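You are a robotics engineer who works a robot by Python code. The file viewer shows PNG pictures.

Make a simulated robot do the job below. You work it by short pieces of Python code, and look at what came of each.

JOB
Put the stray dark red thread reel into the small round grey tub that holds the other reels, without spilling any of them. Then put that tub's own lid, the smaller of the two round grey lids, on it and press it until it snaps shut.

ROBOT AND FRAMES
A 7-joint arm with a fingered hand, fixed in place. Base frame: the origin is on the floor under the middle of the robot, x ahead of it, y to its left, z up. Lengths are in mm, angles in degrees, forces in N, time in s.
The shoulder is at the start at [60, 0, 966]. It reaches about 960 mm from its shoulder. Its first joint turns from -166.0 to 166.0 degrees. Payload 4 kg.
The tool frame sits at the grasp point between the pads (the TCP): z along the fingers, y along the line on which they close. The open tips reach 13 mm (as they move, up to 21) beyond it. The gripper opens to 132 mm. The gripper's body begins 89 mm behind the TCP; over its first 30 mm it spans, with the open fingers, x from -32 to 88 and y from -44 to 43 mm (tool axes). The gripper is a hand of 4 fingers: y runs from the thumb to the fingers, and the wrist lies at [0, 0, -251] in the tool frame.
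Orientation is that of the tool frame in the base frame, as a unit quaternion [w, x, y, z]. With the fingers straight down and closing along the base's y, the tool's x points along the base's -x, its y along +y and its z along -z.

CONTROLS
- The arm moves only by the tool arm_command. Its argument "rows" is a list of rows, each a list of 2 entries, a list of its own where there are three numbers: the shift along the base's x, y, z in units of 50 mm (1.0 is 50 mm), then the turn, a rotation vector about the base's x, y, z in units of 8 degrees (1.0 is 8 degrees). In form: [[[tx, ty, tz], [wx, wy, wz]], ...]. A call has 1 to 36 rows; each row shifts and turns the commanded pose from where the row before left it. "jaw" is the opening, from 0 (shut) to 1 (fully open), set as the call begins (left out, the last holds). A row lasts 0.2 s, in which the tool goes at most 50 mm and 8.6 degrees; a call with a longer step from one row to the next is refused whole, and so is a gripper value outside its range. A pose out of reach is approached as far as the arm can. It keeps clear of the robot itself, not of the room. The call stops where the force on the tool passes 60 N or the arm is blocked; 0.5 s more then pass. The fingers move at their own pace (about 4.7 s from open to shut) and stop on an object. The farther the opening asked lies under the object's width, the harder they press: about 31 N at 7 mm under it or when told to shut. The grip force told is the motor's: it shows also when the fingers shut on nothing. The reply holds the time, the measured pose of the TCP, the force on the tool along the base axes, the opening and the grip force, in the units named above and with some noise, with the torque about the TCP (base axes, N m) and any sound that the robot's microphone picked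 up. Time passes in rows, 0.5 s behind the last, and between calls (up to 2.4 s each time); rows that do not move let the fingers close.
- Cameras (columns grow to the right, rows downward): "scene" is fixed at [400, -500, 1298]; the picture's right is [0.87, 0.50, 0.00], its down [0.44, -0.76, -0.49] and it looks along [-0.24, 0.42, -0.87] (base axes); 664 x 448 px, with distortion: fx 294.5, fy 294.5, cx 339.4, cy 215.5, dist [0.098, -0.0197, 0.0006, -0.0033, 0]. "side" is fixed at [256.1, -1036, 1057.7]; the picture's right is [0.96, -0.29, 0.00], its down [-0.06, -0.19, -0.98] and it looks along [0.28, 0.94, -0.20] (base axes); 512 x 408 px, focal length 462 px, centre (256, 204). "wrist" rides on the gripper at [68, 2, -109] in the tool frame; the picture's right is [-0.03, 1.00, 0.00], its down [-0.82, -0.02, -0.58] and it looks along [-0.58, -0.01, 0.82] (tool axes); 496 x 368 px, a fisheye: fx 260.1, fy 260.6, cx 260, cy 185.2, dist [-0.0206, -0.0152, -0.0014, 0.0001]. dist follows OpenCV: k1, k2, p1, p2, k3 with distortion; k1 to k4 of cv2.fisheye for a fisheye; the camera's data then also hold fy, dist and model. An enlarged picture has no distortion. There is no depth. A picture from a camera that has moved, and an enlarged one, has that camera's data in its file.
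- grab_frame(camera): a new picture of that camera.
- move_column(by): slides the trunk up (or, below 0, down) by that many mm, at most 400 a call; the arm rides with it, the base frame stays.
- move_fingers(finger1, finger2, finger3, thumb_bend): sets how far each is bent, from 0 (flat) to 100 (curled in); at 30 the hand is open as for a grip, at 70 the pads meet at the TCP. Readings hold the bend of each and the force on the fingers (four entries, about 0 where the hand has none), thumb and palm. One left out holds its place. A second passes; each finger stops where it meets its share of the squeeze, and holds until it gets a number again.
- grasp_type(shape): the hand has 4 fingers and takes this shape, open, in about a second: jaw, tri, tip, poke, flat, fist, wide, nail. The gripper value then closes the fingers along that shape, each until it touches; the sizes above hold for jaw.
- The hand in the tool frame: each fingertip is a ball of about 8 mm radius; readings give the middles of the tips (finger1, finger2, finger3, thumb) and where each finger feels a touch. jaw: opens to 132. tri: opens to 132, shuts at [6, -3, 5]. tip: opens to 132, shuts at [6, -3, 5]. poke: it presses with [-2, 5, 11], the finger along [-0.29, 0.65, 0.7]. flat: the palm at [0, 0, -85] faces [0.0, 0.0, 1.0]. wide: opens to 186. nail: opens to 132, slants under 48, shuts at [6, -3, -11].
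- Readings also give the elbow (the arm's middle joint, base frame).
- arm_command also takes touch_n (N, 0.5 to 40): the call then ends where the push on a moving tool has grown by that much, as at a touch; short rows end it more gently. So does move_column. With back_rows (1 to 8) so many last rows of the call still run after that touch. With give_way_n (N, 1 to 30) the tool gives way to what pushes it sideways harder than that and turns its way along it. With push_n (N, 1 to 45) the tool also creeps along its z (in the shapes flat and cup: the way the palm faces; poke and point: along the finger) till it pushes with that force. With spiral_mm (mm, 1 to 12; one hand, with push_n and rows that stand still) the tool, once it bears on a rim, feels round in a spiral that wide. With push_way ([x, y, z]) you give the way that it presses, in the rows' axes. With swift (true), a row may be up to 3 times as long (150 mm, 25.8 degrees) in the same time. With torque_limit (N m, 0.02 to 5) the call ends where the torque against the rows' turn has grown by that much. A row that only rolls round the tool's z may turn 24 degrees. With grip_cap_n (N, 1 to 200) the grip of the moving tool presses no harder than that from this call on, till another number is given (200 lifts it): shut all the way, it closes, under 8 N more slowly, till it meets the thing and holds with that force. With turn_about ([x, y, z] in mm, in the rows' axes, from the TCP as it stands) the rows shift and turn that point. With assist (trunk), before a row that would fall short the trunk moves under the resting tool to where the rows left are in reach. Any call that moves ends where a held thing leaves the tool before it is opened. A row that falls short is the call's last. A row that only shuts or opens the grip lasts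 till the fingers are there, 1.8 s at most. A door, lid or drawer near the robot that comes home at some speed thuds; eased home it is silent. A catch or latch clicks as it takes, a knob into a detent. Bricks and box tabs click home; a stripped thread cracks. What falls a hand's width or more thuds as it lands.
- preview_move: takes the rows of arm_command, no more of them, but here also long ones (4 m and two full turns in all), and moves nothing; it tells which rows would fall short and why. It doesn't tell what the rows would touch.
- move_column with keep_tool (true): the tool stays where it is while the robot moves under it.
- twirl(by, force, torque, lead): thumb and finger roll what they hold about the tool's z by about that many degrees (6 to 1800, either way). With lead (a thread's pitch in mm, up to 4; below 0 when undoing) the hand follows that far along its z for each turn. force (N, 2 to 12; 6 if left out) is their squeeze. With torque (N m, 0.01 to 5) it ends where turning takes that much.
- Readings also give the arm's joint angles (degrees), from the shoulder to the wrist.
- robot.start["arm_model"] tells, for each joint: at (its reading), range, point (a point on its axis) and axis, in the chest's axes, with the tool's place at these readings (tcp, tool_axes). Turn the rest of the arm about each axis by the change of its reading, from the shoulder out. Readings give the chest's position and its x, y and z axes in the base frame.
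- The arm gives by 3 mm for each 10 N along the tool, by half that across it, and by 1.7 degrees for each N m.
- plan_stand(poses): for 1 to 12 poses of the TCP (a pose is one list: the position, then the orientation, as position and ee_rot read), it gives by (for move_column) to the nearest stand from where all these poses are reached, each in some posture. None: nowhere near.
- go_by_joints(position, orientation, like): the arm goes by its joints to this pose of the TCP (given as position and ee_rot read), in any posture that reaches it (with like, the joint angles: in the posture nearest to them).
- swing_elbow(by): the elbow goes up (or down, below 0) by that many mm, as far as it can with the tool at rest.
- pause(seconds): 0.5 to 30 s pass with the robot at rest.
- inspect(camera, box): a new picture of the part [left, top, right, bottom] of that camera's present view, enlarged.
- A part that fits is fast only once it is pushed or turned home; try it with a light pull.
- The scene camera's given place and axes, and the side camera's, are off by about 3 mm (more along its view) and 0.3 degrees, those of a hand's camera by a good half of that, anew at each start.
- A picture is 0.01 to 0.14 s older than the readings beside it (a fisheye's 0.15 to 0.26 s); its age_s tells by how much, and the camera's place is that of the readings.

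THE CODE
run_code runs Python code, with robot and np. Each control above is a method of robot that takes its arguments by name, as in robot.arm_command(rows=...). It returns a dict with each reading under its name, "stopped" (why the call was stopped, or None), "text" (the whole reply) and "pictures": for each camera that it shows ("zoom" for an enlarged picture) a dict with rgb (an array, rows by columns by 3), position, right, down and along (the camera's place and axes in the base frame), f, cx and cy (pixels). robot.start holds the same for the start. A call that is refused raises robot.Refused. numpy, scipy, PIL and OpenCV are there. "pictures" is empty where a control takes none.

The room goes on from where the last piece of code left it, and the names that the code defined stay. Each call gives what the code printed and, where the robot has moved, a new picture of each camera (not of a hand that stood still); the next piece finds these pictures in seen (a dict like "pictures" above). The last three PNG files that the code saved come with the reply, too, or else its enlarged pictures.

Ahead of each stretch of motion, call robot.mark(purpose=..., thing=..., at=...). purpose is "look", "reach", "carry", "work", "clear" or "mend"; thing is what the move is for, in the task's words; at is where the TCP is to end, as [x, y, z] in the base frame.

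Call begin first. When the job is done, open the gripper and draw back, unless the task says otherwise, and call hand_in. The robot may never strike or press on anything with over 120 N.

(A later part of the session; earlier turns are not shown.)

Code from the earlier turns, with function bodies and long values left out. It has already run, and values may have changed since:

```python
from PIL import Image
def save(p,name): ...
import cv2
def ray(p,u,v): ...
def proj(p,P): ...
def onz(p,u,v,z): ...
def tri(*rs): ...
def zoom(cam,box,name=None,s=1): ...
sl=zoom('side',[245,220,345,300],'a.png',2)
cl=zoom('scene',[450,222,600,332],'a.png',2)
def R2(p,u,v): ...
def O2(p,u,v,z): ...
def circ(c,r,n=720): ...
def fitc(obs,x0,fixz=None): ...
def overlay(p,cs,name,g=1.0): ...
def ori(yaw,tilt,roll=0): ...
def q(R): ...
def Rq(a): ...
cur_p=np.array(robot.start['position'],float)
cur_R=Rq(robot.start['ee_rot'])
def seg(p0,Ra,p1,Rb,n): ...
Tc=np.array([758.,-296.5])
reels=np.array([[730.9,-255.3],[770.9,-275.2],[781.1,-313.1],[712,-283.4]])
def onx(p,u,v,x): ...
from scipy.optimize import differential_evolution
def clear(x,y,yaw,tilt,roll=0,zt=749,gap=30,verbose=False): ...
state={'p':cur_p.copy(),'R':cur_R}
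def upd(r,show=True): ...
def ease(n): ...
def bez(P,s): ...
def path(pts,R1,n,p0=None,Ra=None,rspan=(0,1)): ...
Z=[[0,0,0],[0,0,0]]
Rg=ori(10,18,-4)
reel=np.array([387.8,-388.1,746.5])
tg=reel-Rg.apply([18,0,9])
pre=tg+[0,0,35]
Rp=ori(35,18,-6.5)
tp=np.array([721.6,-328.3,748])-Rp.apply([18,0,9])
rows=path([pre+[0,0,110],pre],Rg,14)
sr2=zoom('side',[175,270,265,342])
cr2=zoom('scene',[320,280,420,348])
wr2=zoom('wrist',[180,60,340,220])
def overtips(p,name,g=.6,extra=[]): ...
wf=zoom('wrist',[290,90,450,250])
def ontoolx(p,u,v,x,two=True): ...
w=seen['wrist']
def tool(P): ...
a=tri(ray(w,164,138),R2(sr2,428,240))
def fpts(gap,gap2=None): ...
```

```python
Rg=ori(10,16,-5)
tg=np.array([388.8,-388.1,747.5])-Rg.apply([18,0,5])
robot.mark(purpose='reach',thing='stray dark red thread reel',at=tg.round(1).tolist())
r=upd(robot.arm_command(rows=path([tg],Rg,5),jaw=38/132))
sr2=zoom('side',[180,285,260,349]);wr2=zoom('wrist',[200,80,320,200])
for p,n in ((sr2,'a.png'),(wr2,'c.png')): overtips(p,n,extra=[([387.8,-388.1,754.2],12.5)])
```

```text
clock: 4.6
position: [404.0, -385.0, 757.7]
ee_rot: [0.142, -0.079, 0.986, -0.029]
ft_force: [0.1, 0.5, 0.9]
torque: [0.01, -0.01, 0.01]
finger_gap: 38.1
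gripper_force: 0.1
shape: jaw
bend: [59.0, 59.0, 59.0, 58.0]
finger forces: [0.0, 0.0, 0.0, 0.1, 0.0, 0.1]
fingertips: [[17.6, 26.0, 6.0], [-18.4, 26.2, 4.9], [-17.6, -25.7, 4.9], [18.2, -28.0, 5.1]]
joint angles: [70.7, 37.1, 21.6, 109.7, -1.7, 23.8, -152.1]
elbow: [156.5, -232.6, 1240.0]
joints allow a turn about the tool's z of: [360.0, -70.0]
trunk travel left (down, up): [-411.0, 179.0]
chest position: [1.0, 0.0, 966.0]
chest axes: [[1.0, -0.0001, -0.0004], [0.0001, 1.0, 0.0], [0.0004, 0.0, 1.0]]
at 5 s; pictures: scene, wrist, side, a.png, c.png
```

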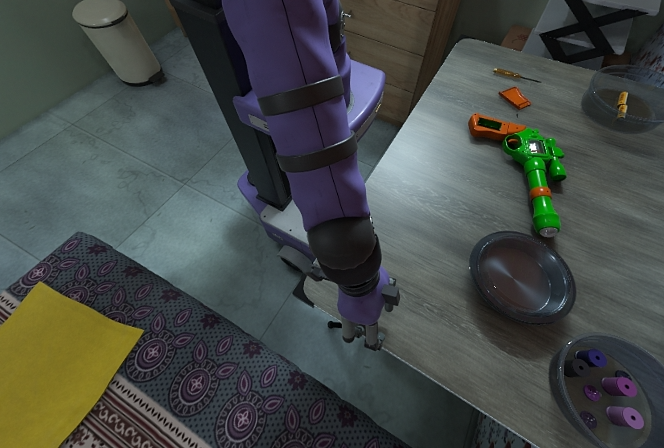

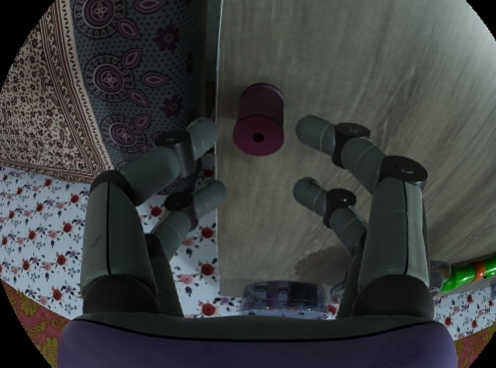

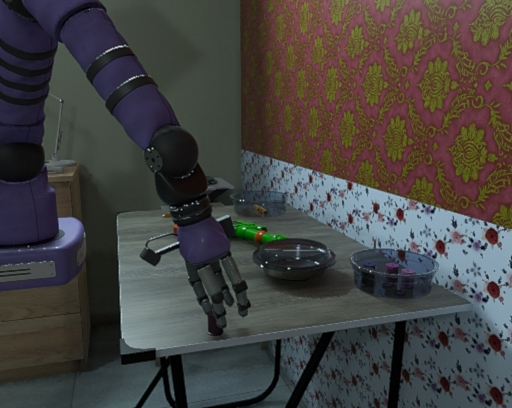

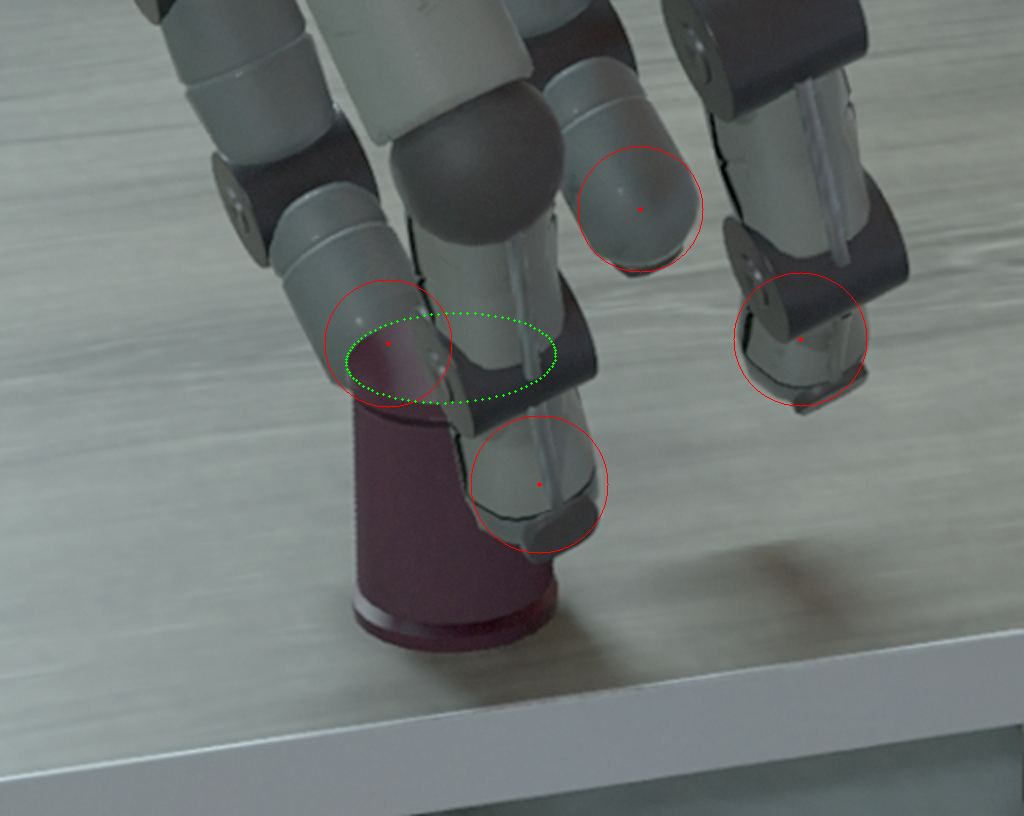

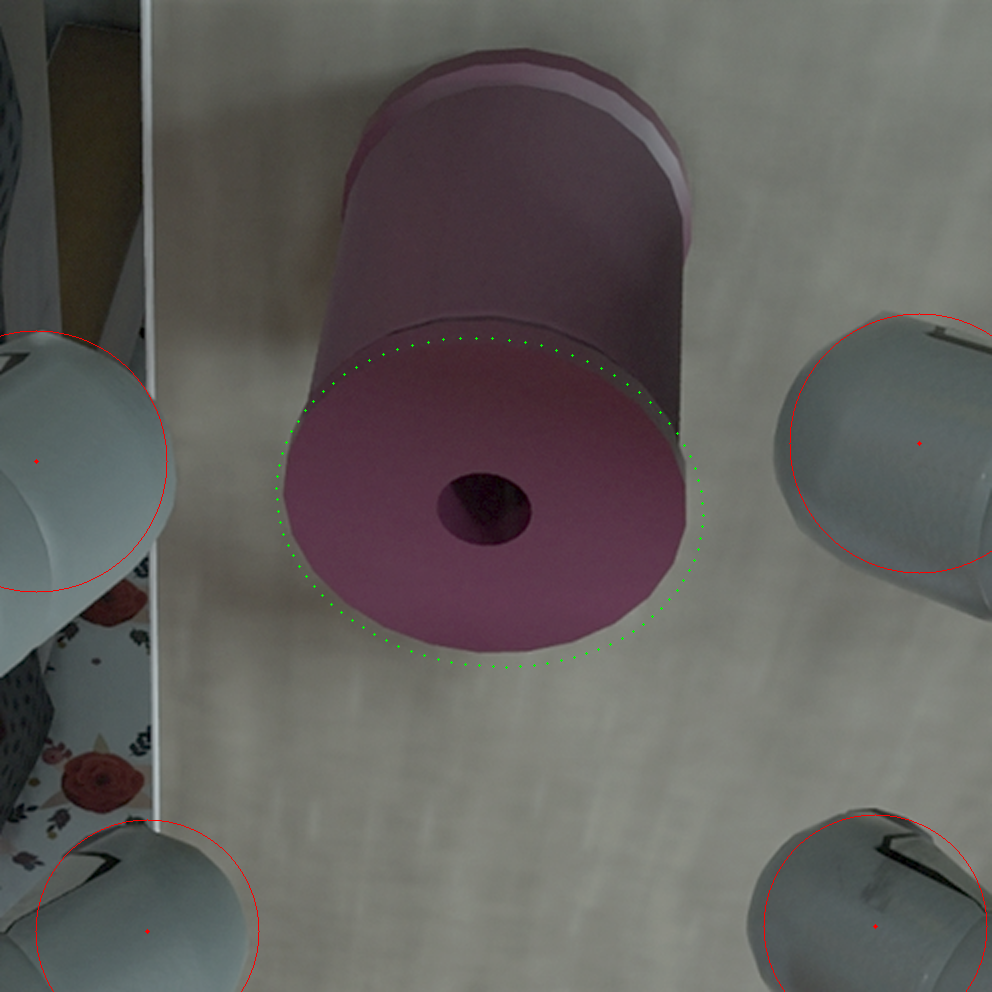

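```python
r=upd(robot.arm_command(rows=[Z,Z],jaw=18/132,grip_cap_n=10))
sr2=zoom('side',[180,285,260,349]);wr2=zoom('wrist',[200,80,320,200])
for p,n in ((sr2,'a.png'),(wr2,'c.png')): overtips(p,n,extra=[([387.8,-388.1,754.2],12.5)])
```

```text
clock: 6.3
position: [403.8, -385.0, 758.1]
ee_rot: [0.142, -0.079, 0.986, -0.029]
ft_force: [0.5, 0.8, -0.7]
mean force: [-0.03, 0.1, -0.07]
torque: [-0.01, 0.02, 0.0]
finger_gap: 17.6
gripper_force: 2.6
shape: jaw
bend: [63.0, 71.0, 71.0, 65.0]
finger forces: [5.7, 0.0, 0.0, 0.1, 5.7, 0.0]
fingertips: [[17.3, 19.4, 4.9], [-17.5, 8.2, 1.7], [-17.9, -8.3, 1.9], [18.3, -15.5, 5.1]]
touch: [[19.7, 14.6, 5.8], -, -, [18.4, -10.9, 5.7]]
joint angles: [70.7, 37.1, 21.6, 109.7, -1.6, 23.7, -152.1]
elbow: [155.5, -233.0, 1239.9]
joints allow a turn about the tool's z of: [360.0, -70.0]
trunk travel left (down, up): [-411.0, 179.0]
chest position: [0.8, 0.0, 966.0]
chest axes: [[1.0, -0.0001, -0.0001], [0.0001, 1.0, 0.0], [0.0001, 0.0, 1.0]]
at 6 s; pictures: scene, wrist, side, a.png, c.png
```

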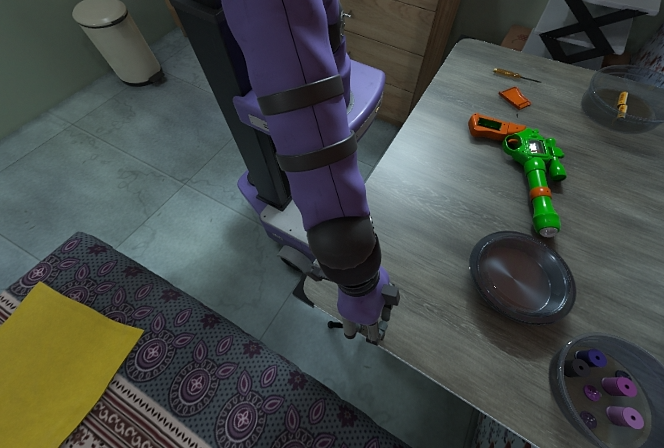

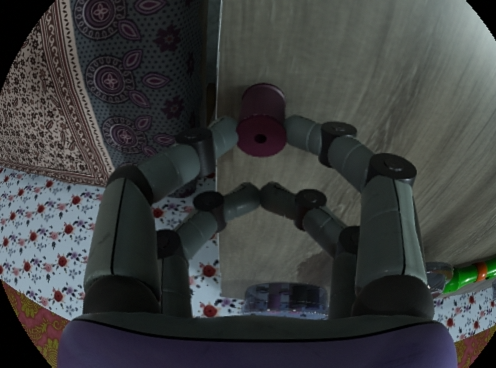

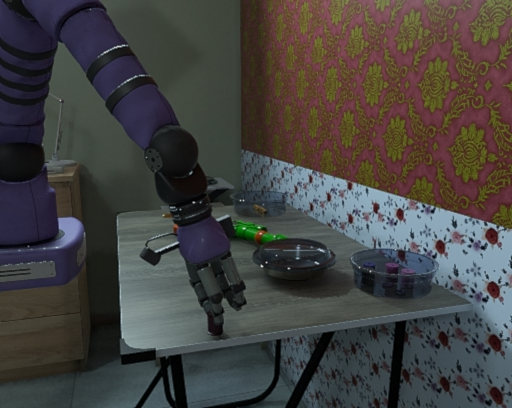

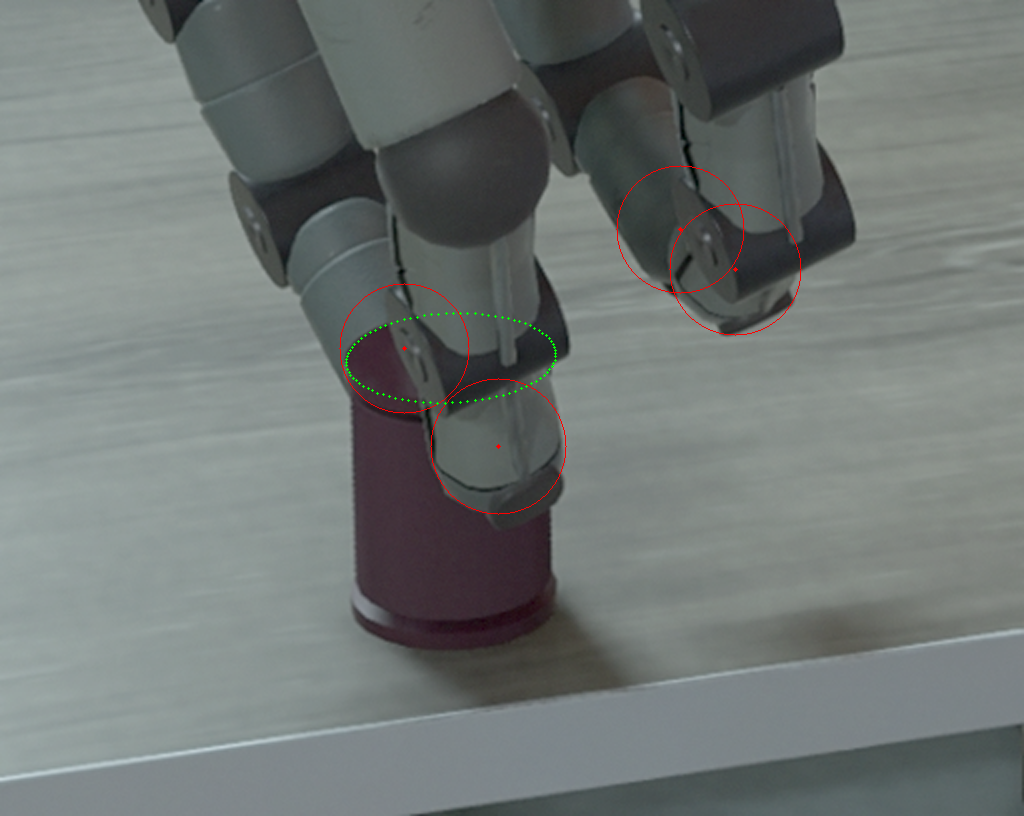

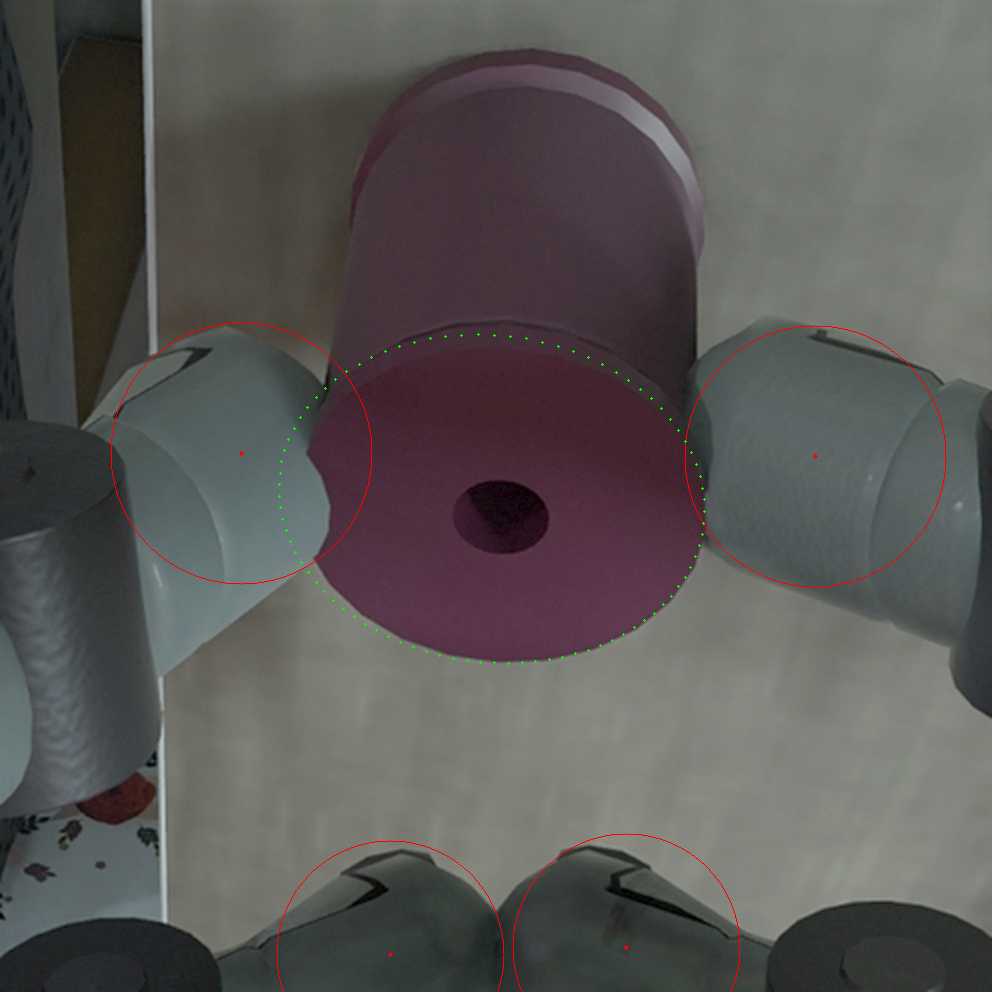

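```python
Rp=ori(36,16.5,-7.5)
tp=np.array([723.1+.8,-329.7,749.3])-Rp.apply([18,0,5])
hov=tp+[0,0,58]
p0=state['p']
rows=path([p0+[0,0,120],p0+[60,5,110],hov+[-60,-10,45],hov+[-5,0,35],hov],Rp,16,rspan=(.1,.9))
print(state['P'].round(0));print(tp)
pv=robot.preview_move(rows=rows+seg(hov,Rp,tp,Rp,3));print(pv['text'])
for P in state['P'][-6:]: print(np.linalg.norm(P+Rp.apply([0,0,-251])-[60.7,0,966]))
```

```text
[[ 404. -385.  758.]
 [ 404. -385.  762.]
 [ 404. -385.  774.]
 [ 407. -385.  793.]
 [ 415. -383.  817.]
 [ 437. -380.  839.]
 [ 470. -374.  852.]
 [ 507. -367.  858.]
 [ 547. -359.  860.]
 [ 586. -350.  860.]
 [ 624. -342.  857.]
 [ 659. -335.  854.]
 [ 689. -329.  848.]
 [ 713. -324.  841.]
 [ 729. -321.  831.]
 [ 735. -320.  821.]
 [ 736. -320.  817.]]
[ 736.33998193 -319.85512785  759.1653607 ]
every row is in reach
fingertips at the last pose, as now bent (base frame): [[713.0, -313.0, 747.0], [746.0, -301.0, 761.0], [756.0, -316.0, 763.0], [733.0, -342.0, 751.0]]
641.0771335090377
661.6204208683921
678.1711544764107
688.7500102419701
692.0915535528825
692.2838140669203
at 6 s; pictures: scene, wrist, side
```

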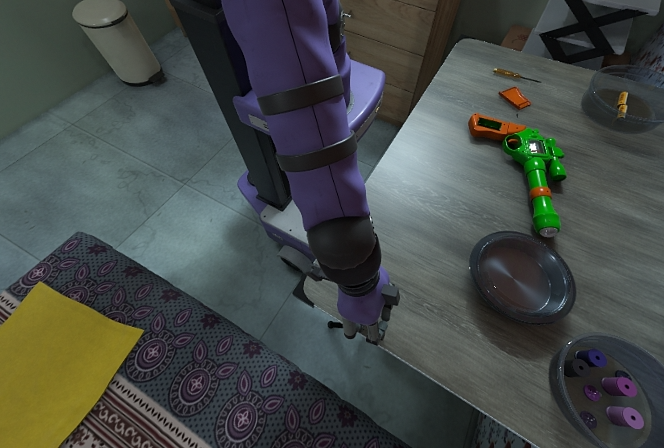

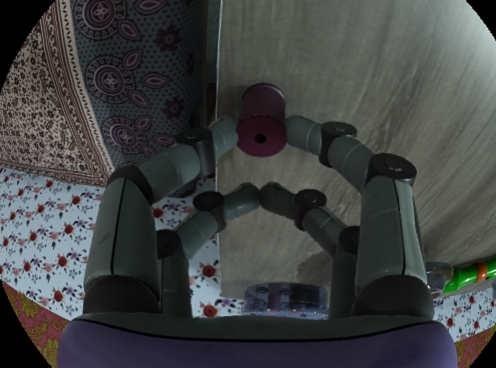

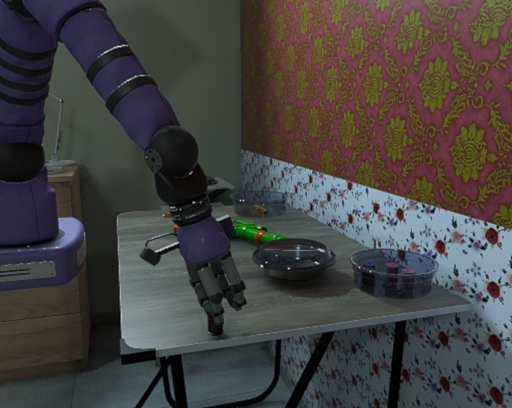

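```python
robot.mark(purpose='carry',thing='stray dark red thread reel',at=tp.round(1).tolist())
r=upd(robot.arm_command(rows=rows))
s3=zoom('side',[340,205,450,305]);w3=zoom('wrist',[150,20,380,250]);c3=zoom('scene',[520,325,664,448])
ex=[([758,-296.5,772],80)]+[([a,b,755.5],12.5) for a,b in reels]+[([723.1,-329.7,723.5],12.5)]
for p,n in ((s3,'a.png'),(c3,'b.png'),(w3,'c.png')): overtips(p,n,extra=ex)
```

```text
clock: 10.0
position: [734.8, -318.1, 815.1]
ee_rot: [0.157, -0.299, 0.941, -0.018]
ft_force: [0.5, -0.3, 0.4]
torque: [0.02, -0.04, 0.02]
finger_gap: 18.2
gripper_force: 3.6
shape: jaw
bend: [63.0, 69.0, 69.0, 65.0]
finger forces: [4.7, 0.1, 0.0, 0.1, 4.7, 0.0]
fingertips: [[18.0, 20.3, 5.1], [-18.0, 11.9, 3.0], [-18.1, -12.3, 3.1], [18.3, -15.5, 5.1]]
touch: [[18.7, 13.6, 5.0], -, -, [17.3, -11.4, 5.1]]
joint angles: [36.0, 67.9, 25.2, 34.2, -12.9, 65.8, -150.2]
elbow: [357.7, -196.9, 1076.6]
joints allow a turn about the tool's z of: [340.0, -20.0]
trunk travel left (down, up): [-411.0, 179.0]
chest position: [0.9, 0.1, 966.0]
chest axes: [[1.0, -0.0001, -0.0003], [0.0001, 1.0, 0.0], [0.0003, 0.0, 1.0]]
at 10 s; pictures: scene, wrist, side, a.png, b.png, c.png
```

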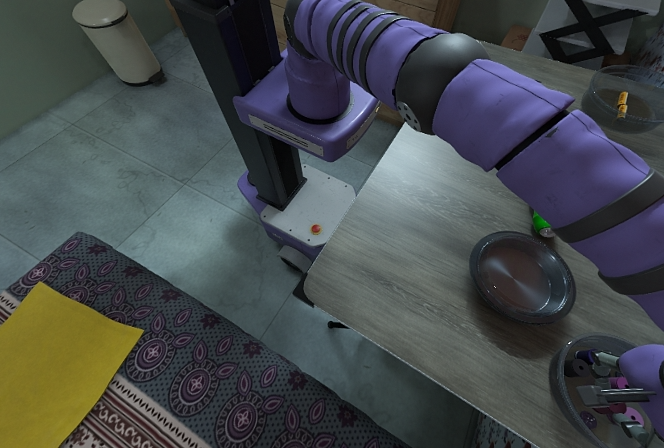

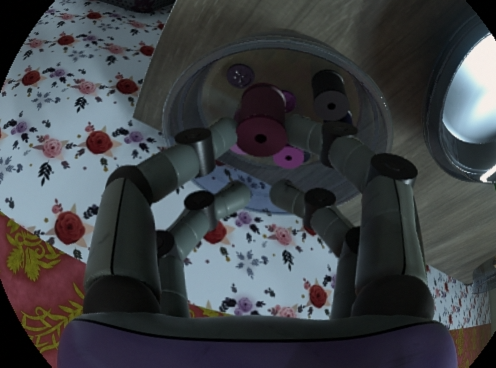

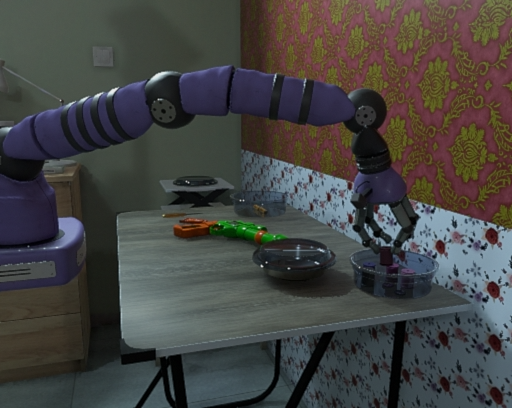

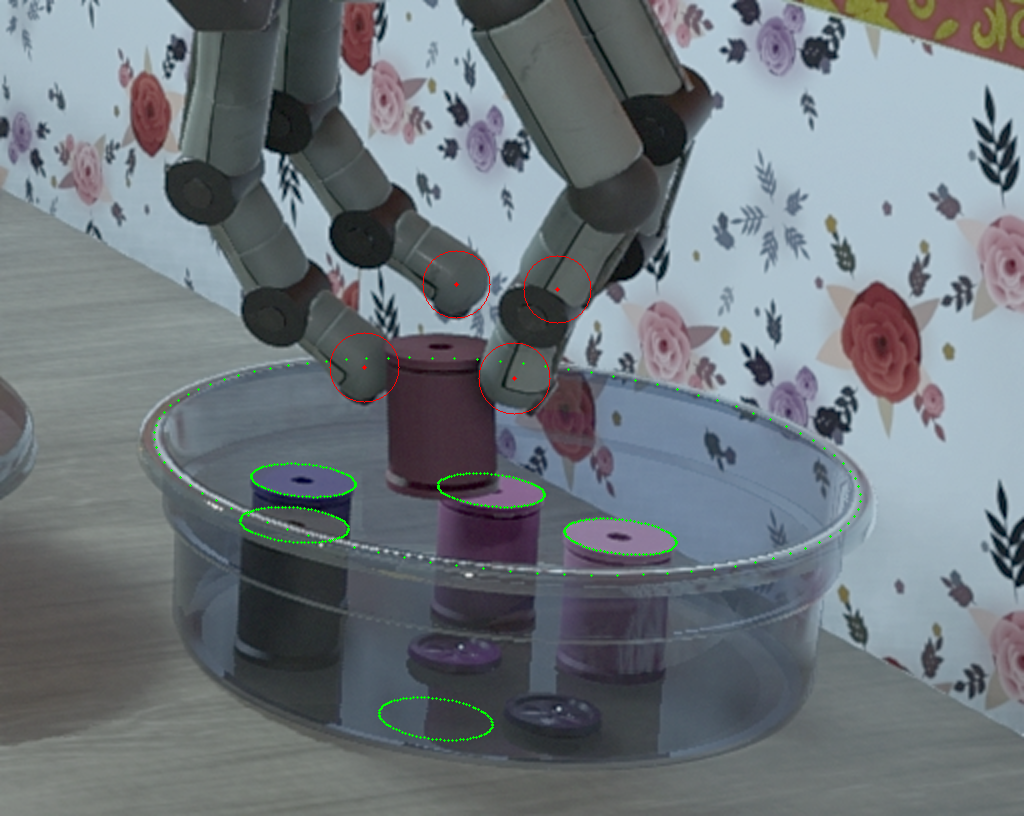

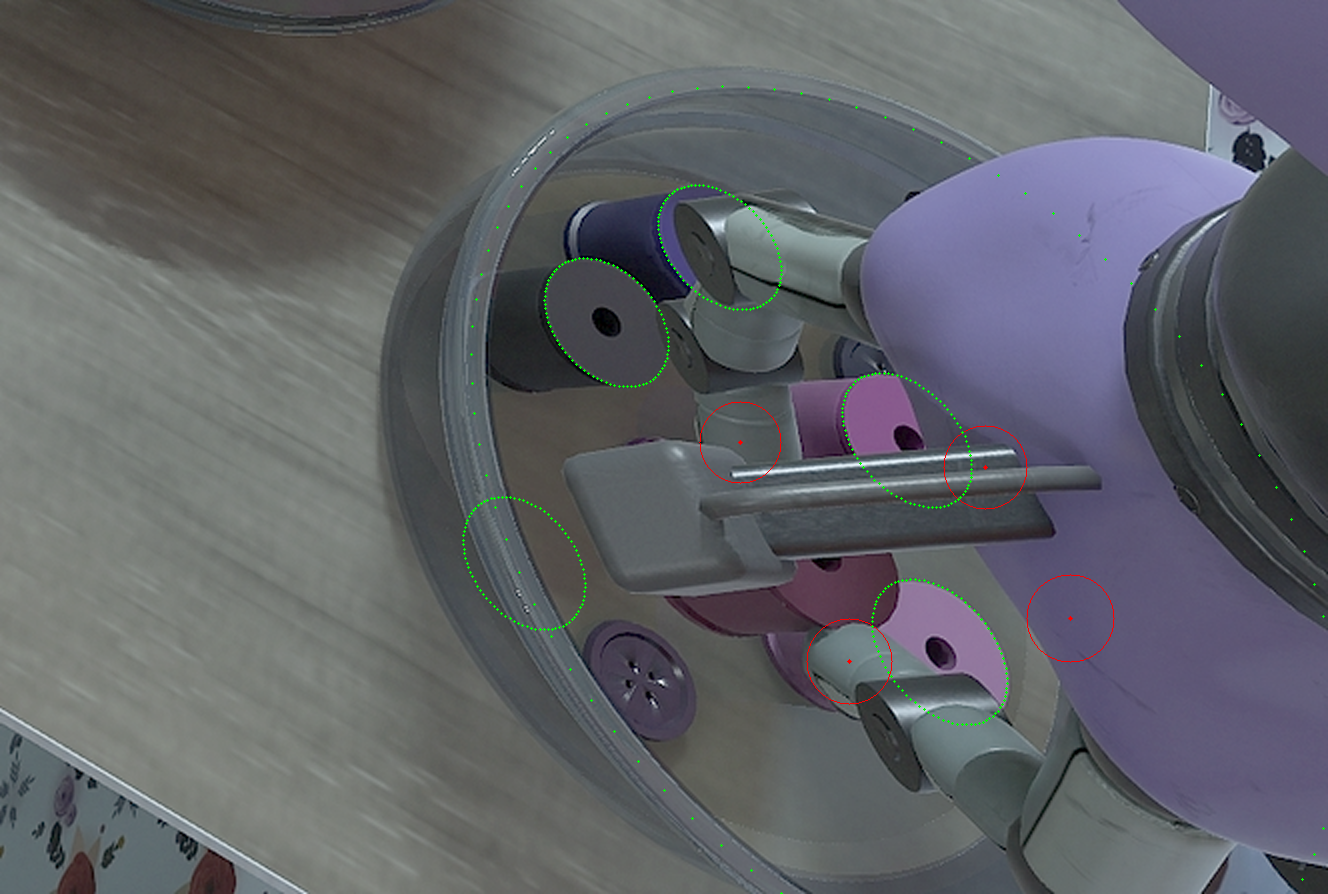

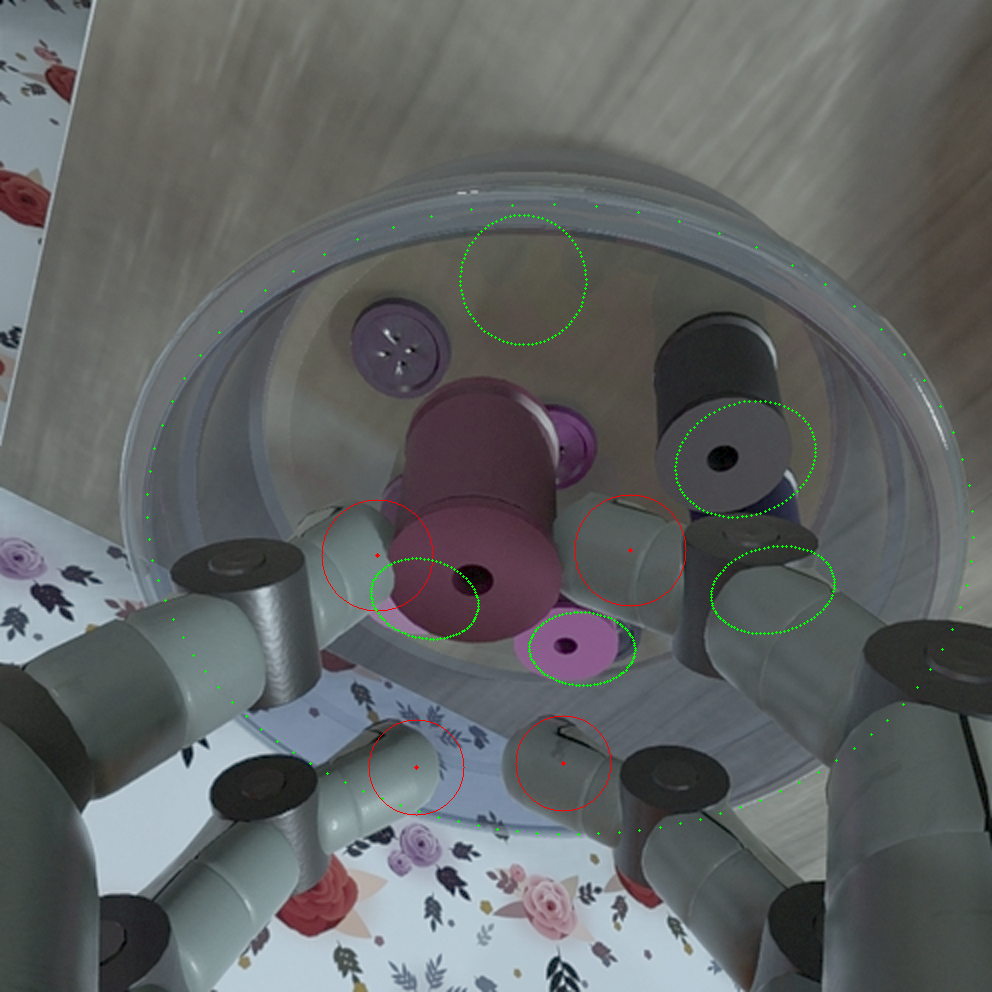

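```python
g=robot.grab_frame(camera='wrist');print(g['text'],g.keys(),g['pictures']['wrist']['position'],w3['position'],state['p']+state['R'].apply([68,2,-109]))
print((Rp*state['R'].inv()).as_rotvec(degrees=True))
H=tri(R2(s3,440,346),R2(c3,826,560));print('held top',H)
for n,a,b in [('f1 DIP',(272,316),(683,352)),('f1 PIP',(196,191),(703,252)),('th DIP',(532,314),(882,735))]:
    P,e=tri(R2(s3,*a),R2(c3,*b));print(n,P.round(1),e,tool(P),'radial',np.linalg.norm(P[:2]-Tc).round(1),'z at end',(P[2]-H[0][2]+755.5).round(1))
```

```text
taken dict_keys(['stopped', 'text', 'taken', 'pictures']) [ 649.6 -364.1  899.9] [ 649.6 -364.1  899.9] [ 647.81397303 -361.65575558  899.03644778]
[ 0.09804473  0.12621254 -0.32474235]
held top (array([ 721.00441264, -327.21617267,  811.76125461]), [0.7, 0.7])
f1 DIP [ 690.9 -305.2  815. ] [0.5, 0.5] [ 26.6  35.1 -12.6] radial 67.7 z at end 758.8
f1 PIP [ 674.3 -297.4  843.6] [0.3, 0.3] [ 26.8  47.  -44.4] radial 83.7 z at end 787.3
th DIP [ 723.7 -356.1  826.9] [0.0, 0.0] [ 26.8 -26.5 -16.8] radial 68.8 z at end 770.6
at 10 s; pictures: none, as the robot has not moved
```

```python
t1=state['p']+[1.5,-1.6,-55.8]
robot.mark(purpose='carry',thing='stray dark red thread reel',at=t1.round(1).tolist())
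r=upd(robot.arm_command(rows=path([t1],state['R'],6),touch_n=3))
s3=zoom('side',[340,215,450,315]);w3=zoom('wrist',[130,20,400,290]);c3=zoom('scene',[520,325,664,448])
for p,n in ((s3,'a.png'),(c3,'b.png'),(w3,'c.png')): overtips(p,n,extra=ex)
```

```text
clock: 12.8
position: [738.5, -321.2, 760.5]
ee_rot: [0.157, -0.299, 0.941, -0.018]
ft_force: [0.3, 0.0, 0.7]
torque: [0.01, 0.01, 0.03]
finger_gap: 16.1
gripper_force: 3.2
shape: jaw
bend: [63.0, 70.0, 70.0, 66.0]
finger forces: [5.8, 0.0, 0.0, 0.1, 6.0, 0.0]
fingertips: [[17.9, 18.8, 5.3], [-18.3, 10.0, 1.7], [-17.5, -9.7, 2.2], [18.1, -15.8, 6.6]]
touch: [[19.6, 13.4, 6.4], -, -, [18.1, -11.2, 4.8]]
joint angles: [36.2, 71.9, 24.8, 35.7, -13.2, 60.6, -150.9]
elbow: [358.8, -200.3, 1050.0]
joints allow a turn about the tool's z of: [340.0, -20.0]
trunk travel left (down, up): [-411.0, 179.0]
chest position: [0.9, 0.0, 966.0]
chest axes: [[1.0, -0.0001, -0.0002], [0.0001, 1.0, 0.0], [0.0002, 0.0, 1.0]]
at 13 s; pictures: scene, wrist, side, a.png, b.png, c.png
```

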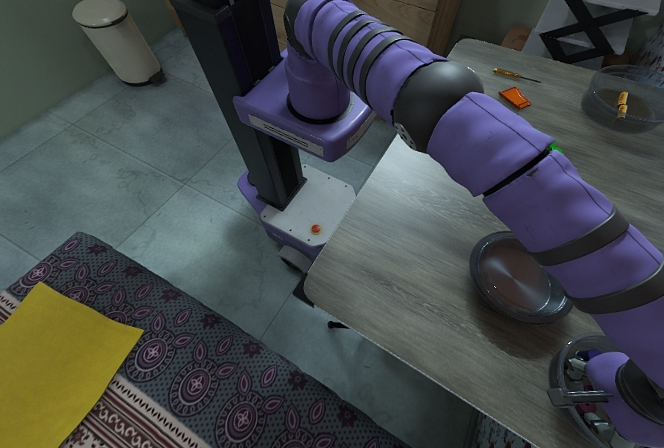

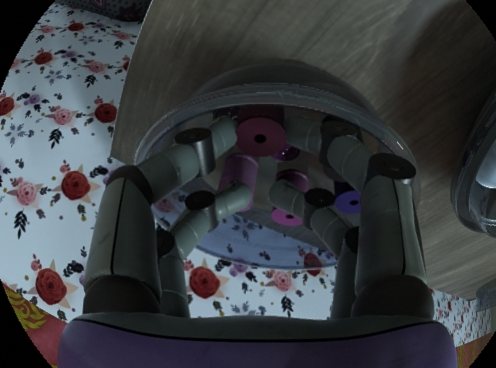

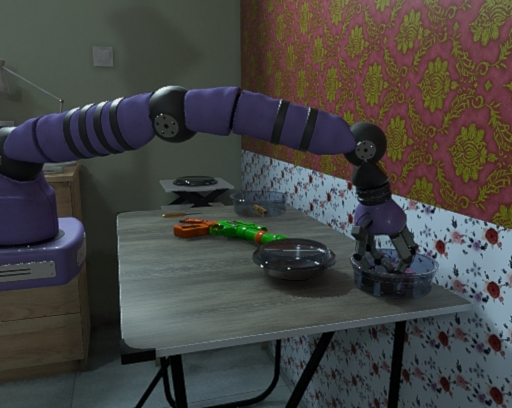

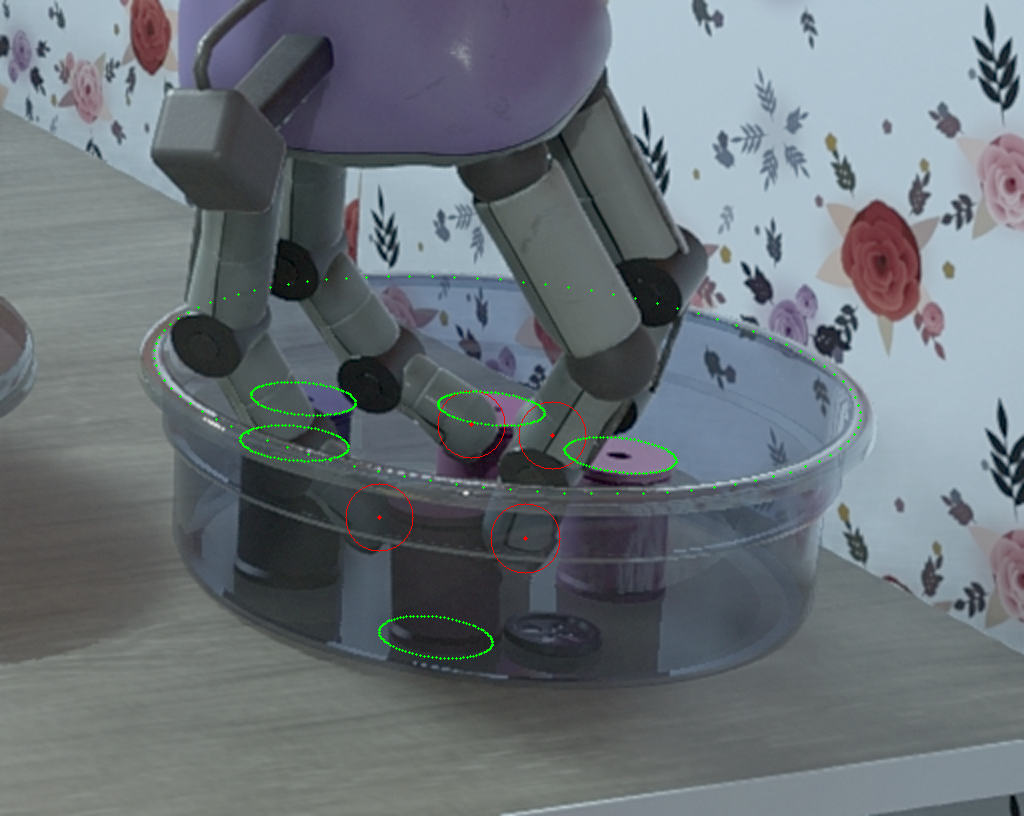

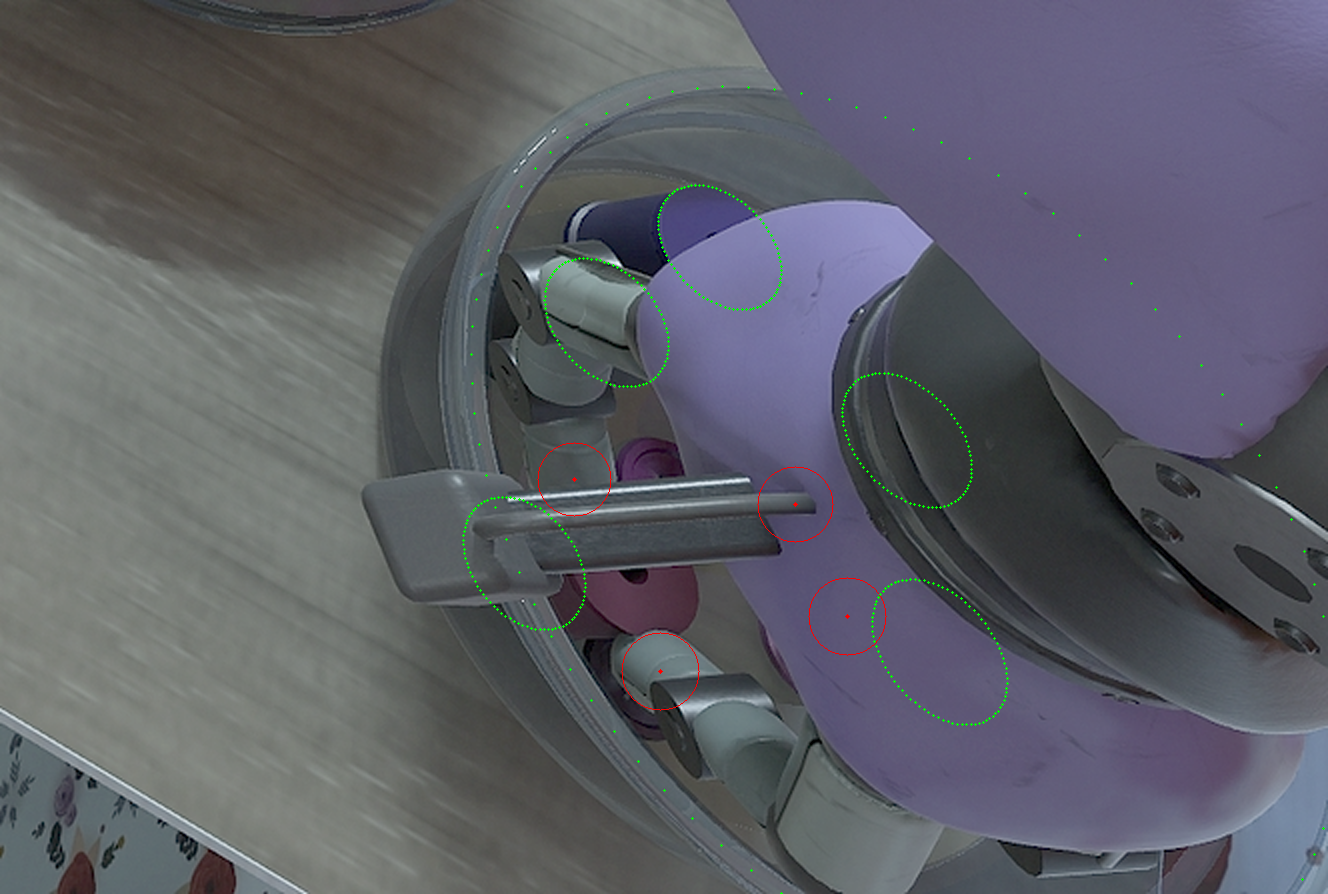

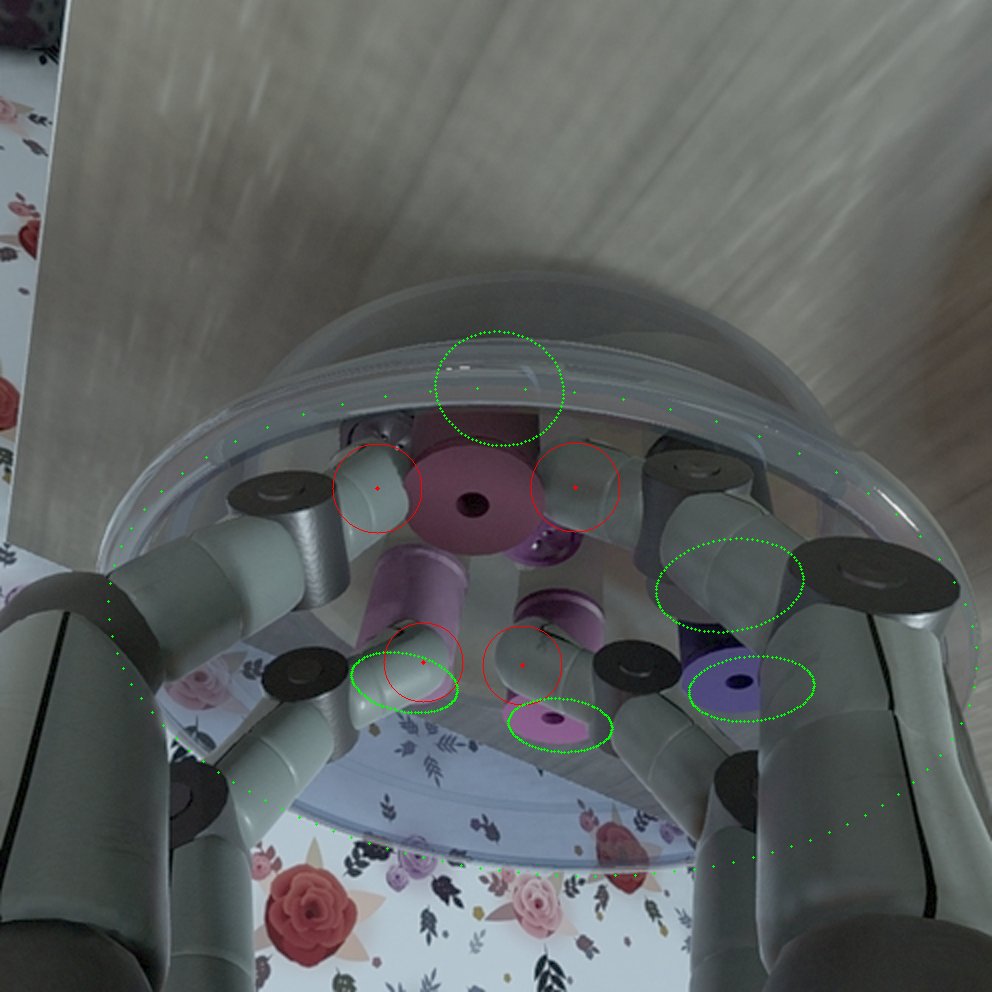

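```python
robot.mark(purpose='carry',thing='stray dark red thread reel',at=(state['p']+[0,0,-1.5]).round(1).tolist())
r=upd(robot.arm_command(rows=[[[0,0,-1.5/50],[0,0,0]]]),False);print(r['position'],r['ft_force'],r['finger forces'])
up=state['p']+[-3,2,55]
robot.mark(purpose='clear',thing='stray dark red thread reel',at=up.round(1).tolist())
r=upd(robot.arm_command(rows=[Z],jaw=30/132))
s3=zoom('side',[340,215,450,315]);w3=zoom('wrist',[170,60,350,240])
for p,n in ((s3,'a.png'),(w3,'c.png')): overtips(p,n)
```

```text
[738.6, -321.3, 760.1] [-0.1, -0.3, 1.9] [2.3, 0.0, 0.0, 0.0, 2.8, 0.1]
clock: 14.7
position: [738.2, -320.8, 759.3]
ee_rot: [0.157, -0.299, 0.941, -0.018]
ft_force: [0.6, -0.6, 0.3]
mean force: [0.0, -0.27, 0.7]
torque: [0.03, 0.03, 0.0]
finger_gap: 27.8
gripper_force: 0.0
shape: jaw
bend: [60.0, 63.0, 63.0, 62.0]
finger forces: [0.3, 0.0, 0.0, 0.0, 0.0, 0.0]
fingertips: [[17.5, 25.1, 5.5], [-17.7, 20.4, 4.7], [-17.7, -19.8, 4.1], [17.9, -22.2, 5.3]]
joint angles: [36.2, 72.0, 24.8, 35.6, -13.2, 60.5, -150.9]
elbow: [357.6, -199.2, 1050.4]
joints allow a turn about the tool's z of: [340.0, -20.0]
trunk travel left (down, up): [-411.0, 179.0]
chest position: [0.9, 0.1, 966.0]
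chest axes: [[1.0, -0.0001, -0.0002], [0.0001, 1.0, 0.0], [0.0002, 0.0, 1.0]]
at 15 s; pictures: scene, wrist, side, a.png, c.png
```

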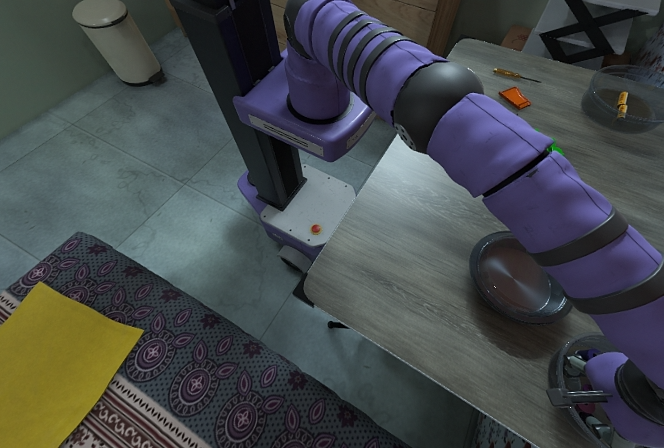

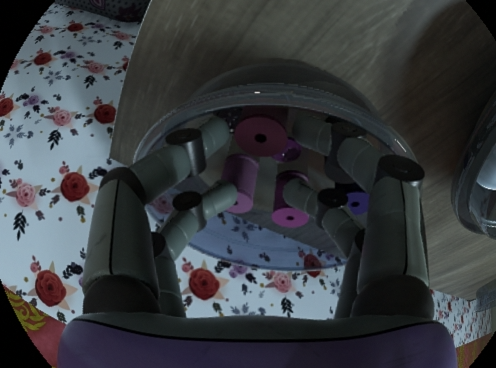

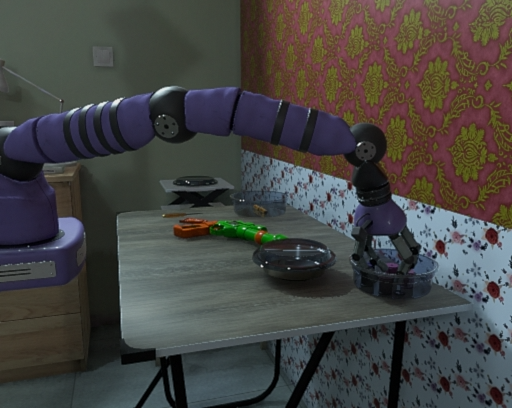

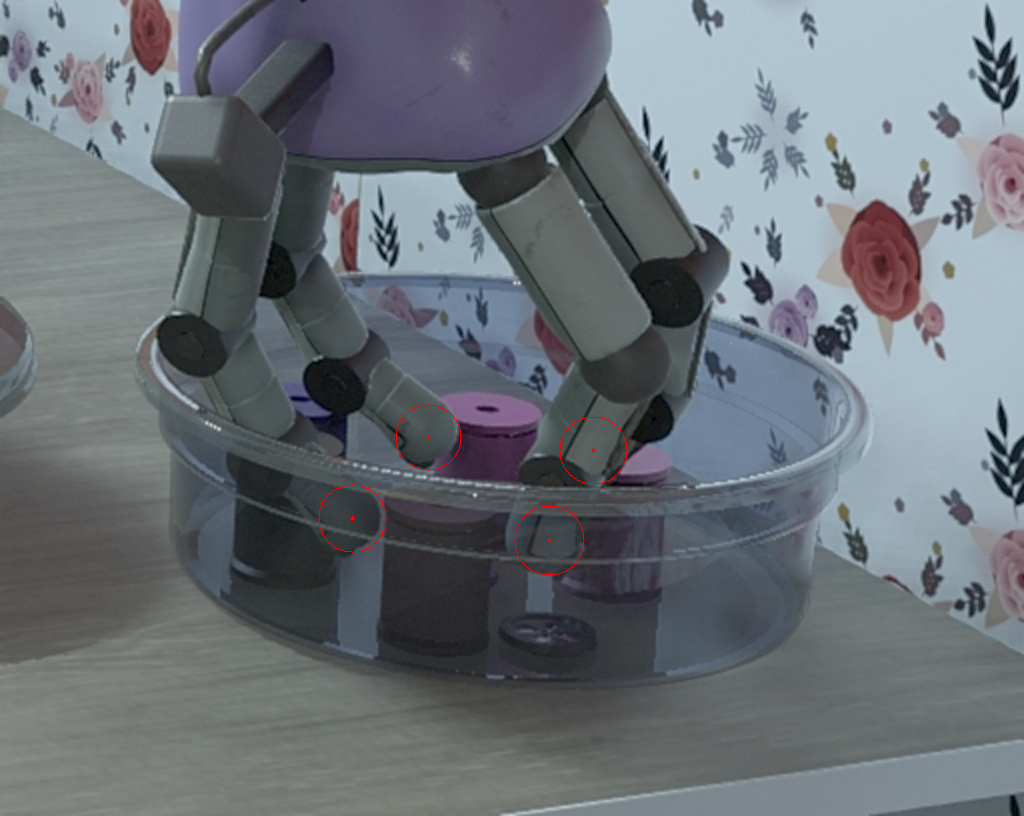

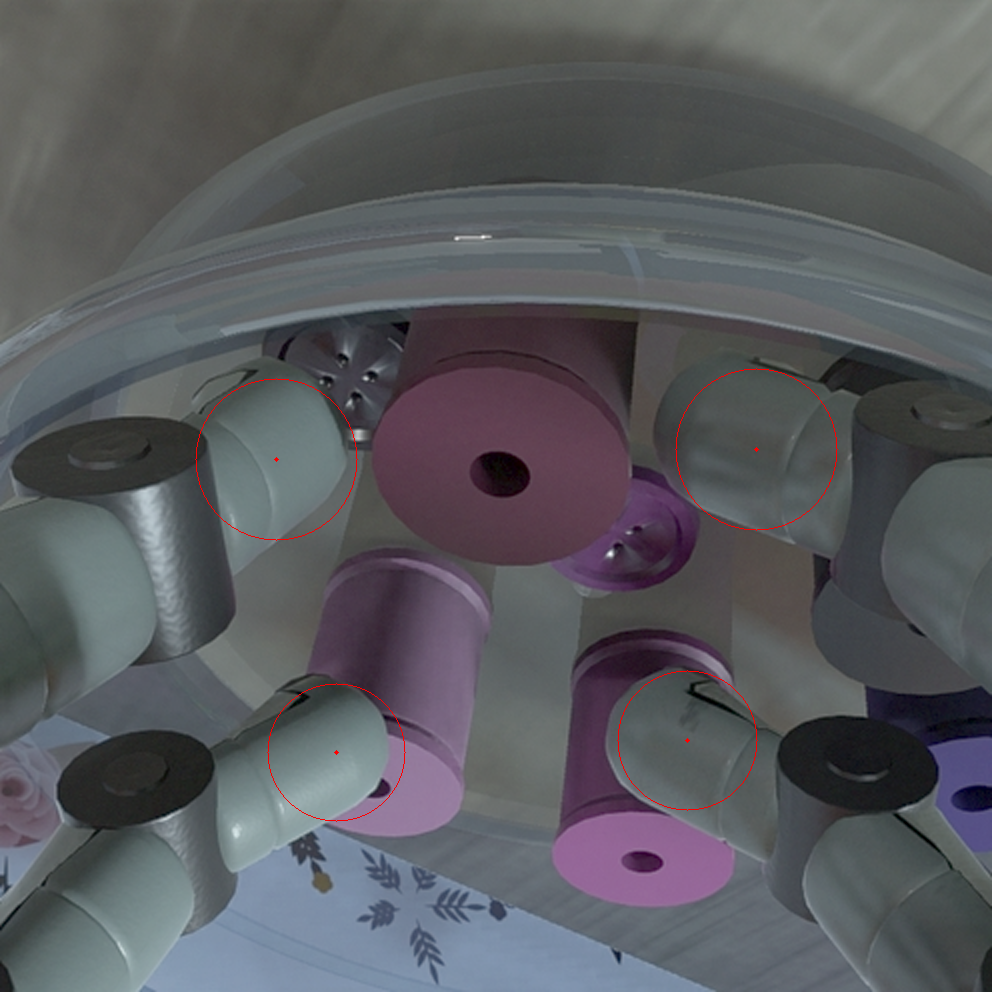

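```python
print('muzzle',tri(R2(cl,863,80),R2(sl,428,237)))
for u,v in [(955,40),(745,10),(865,124)]: print(O2(cl,u,v,742).round(1))
for yaw in (-23,-35,-45):
    R=ori(yaw,17);print(yaw,(np.array([597.3,-182,761])+R.apply([[18,101,0],[-18,101,0],[-18,-101,0],[18,-101,0]])).round(0).tolist())
L=[597.4,-182]
cs=[(L+[764.5],87),(L+[757],88),(L+[782],66),(L+[765],76)]
overlay(sl,cs,'a.png',.55);overlay(cl,cs,'b.png',.55)
```

```text
muzzle (array([626.83752216, -59.98989749, 752.4059074 ]), [0.8, 0.8])
[648.3 -27.9 742. ]
[599.9 -46.  742. ]
[633.4 -63.8 742. ]
-23 [[621.0, -82.0, 756.0], [653.0, -96.0, 766.0], [574.0, -282.0, 766.0], [542.0, -268.0, 756.0]]
-35 [[641.0, -89.0, 756.0], [669.0, -109.0, 766.0], [553.0, -275.0, 766.0], [525.0, -255.0, 756.0]]
-45 [[657.0, -98.0, 756.0], [681.0, -123.0, 766.0], [538.0, -266.0, 766.0], [514.0, -241.0, 756.0]]
at 15 s; pictures: a.png, b.png
```

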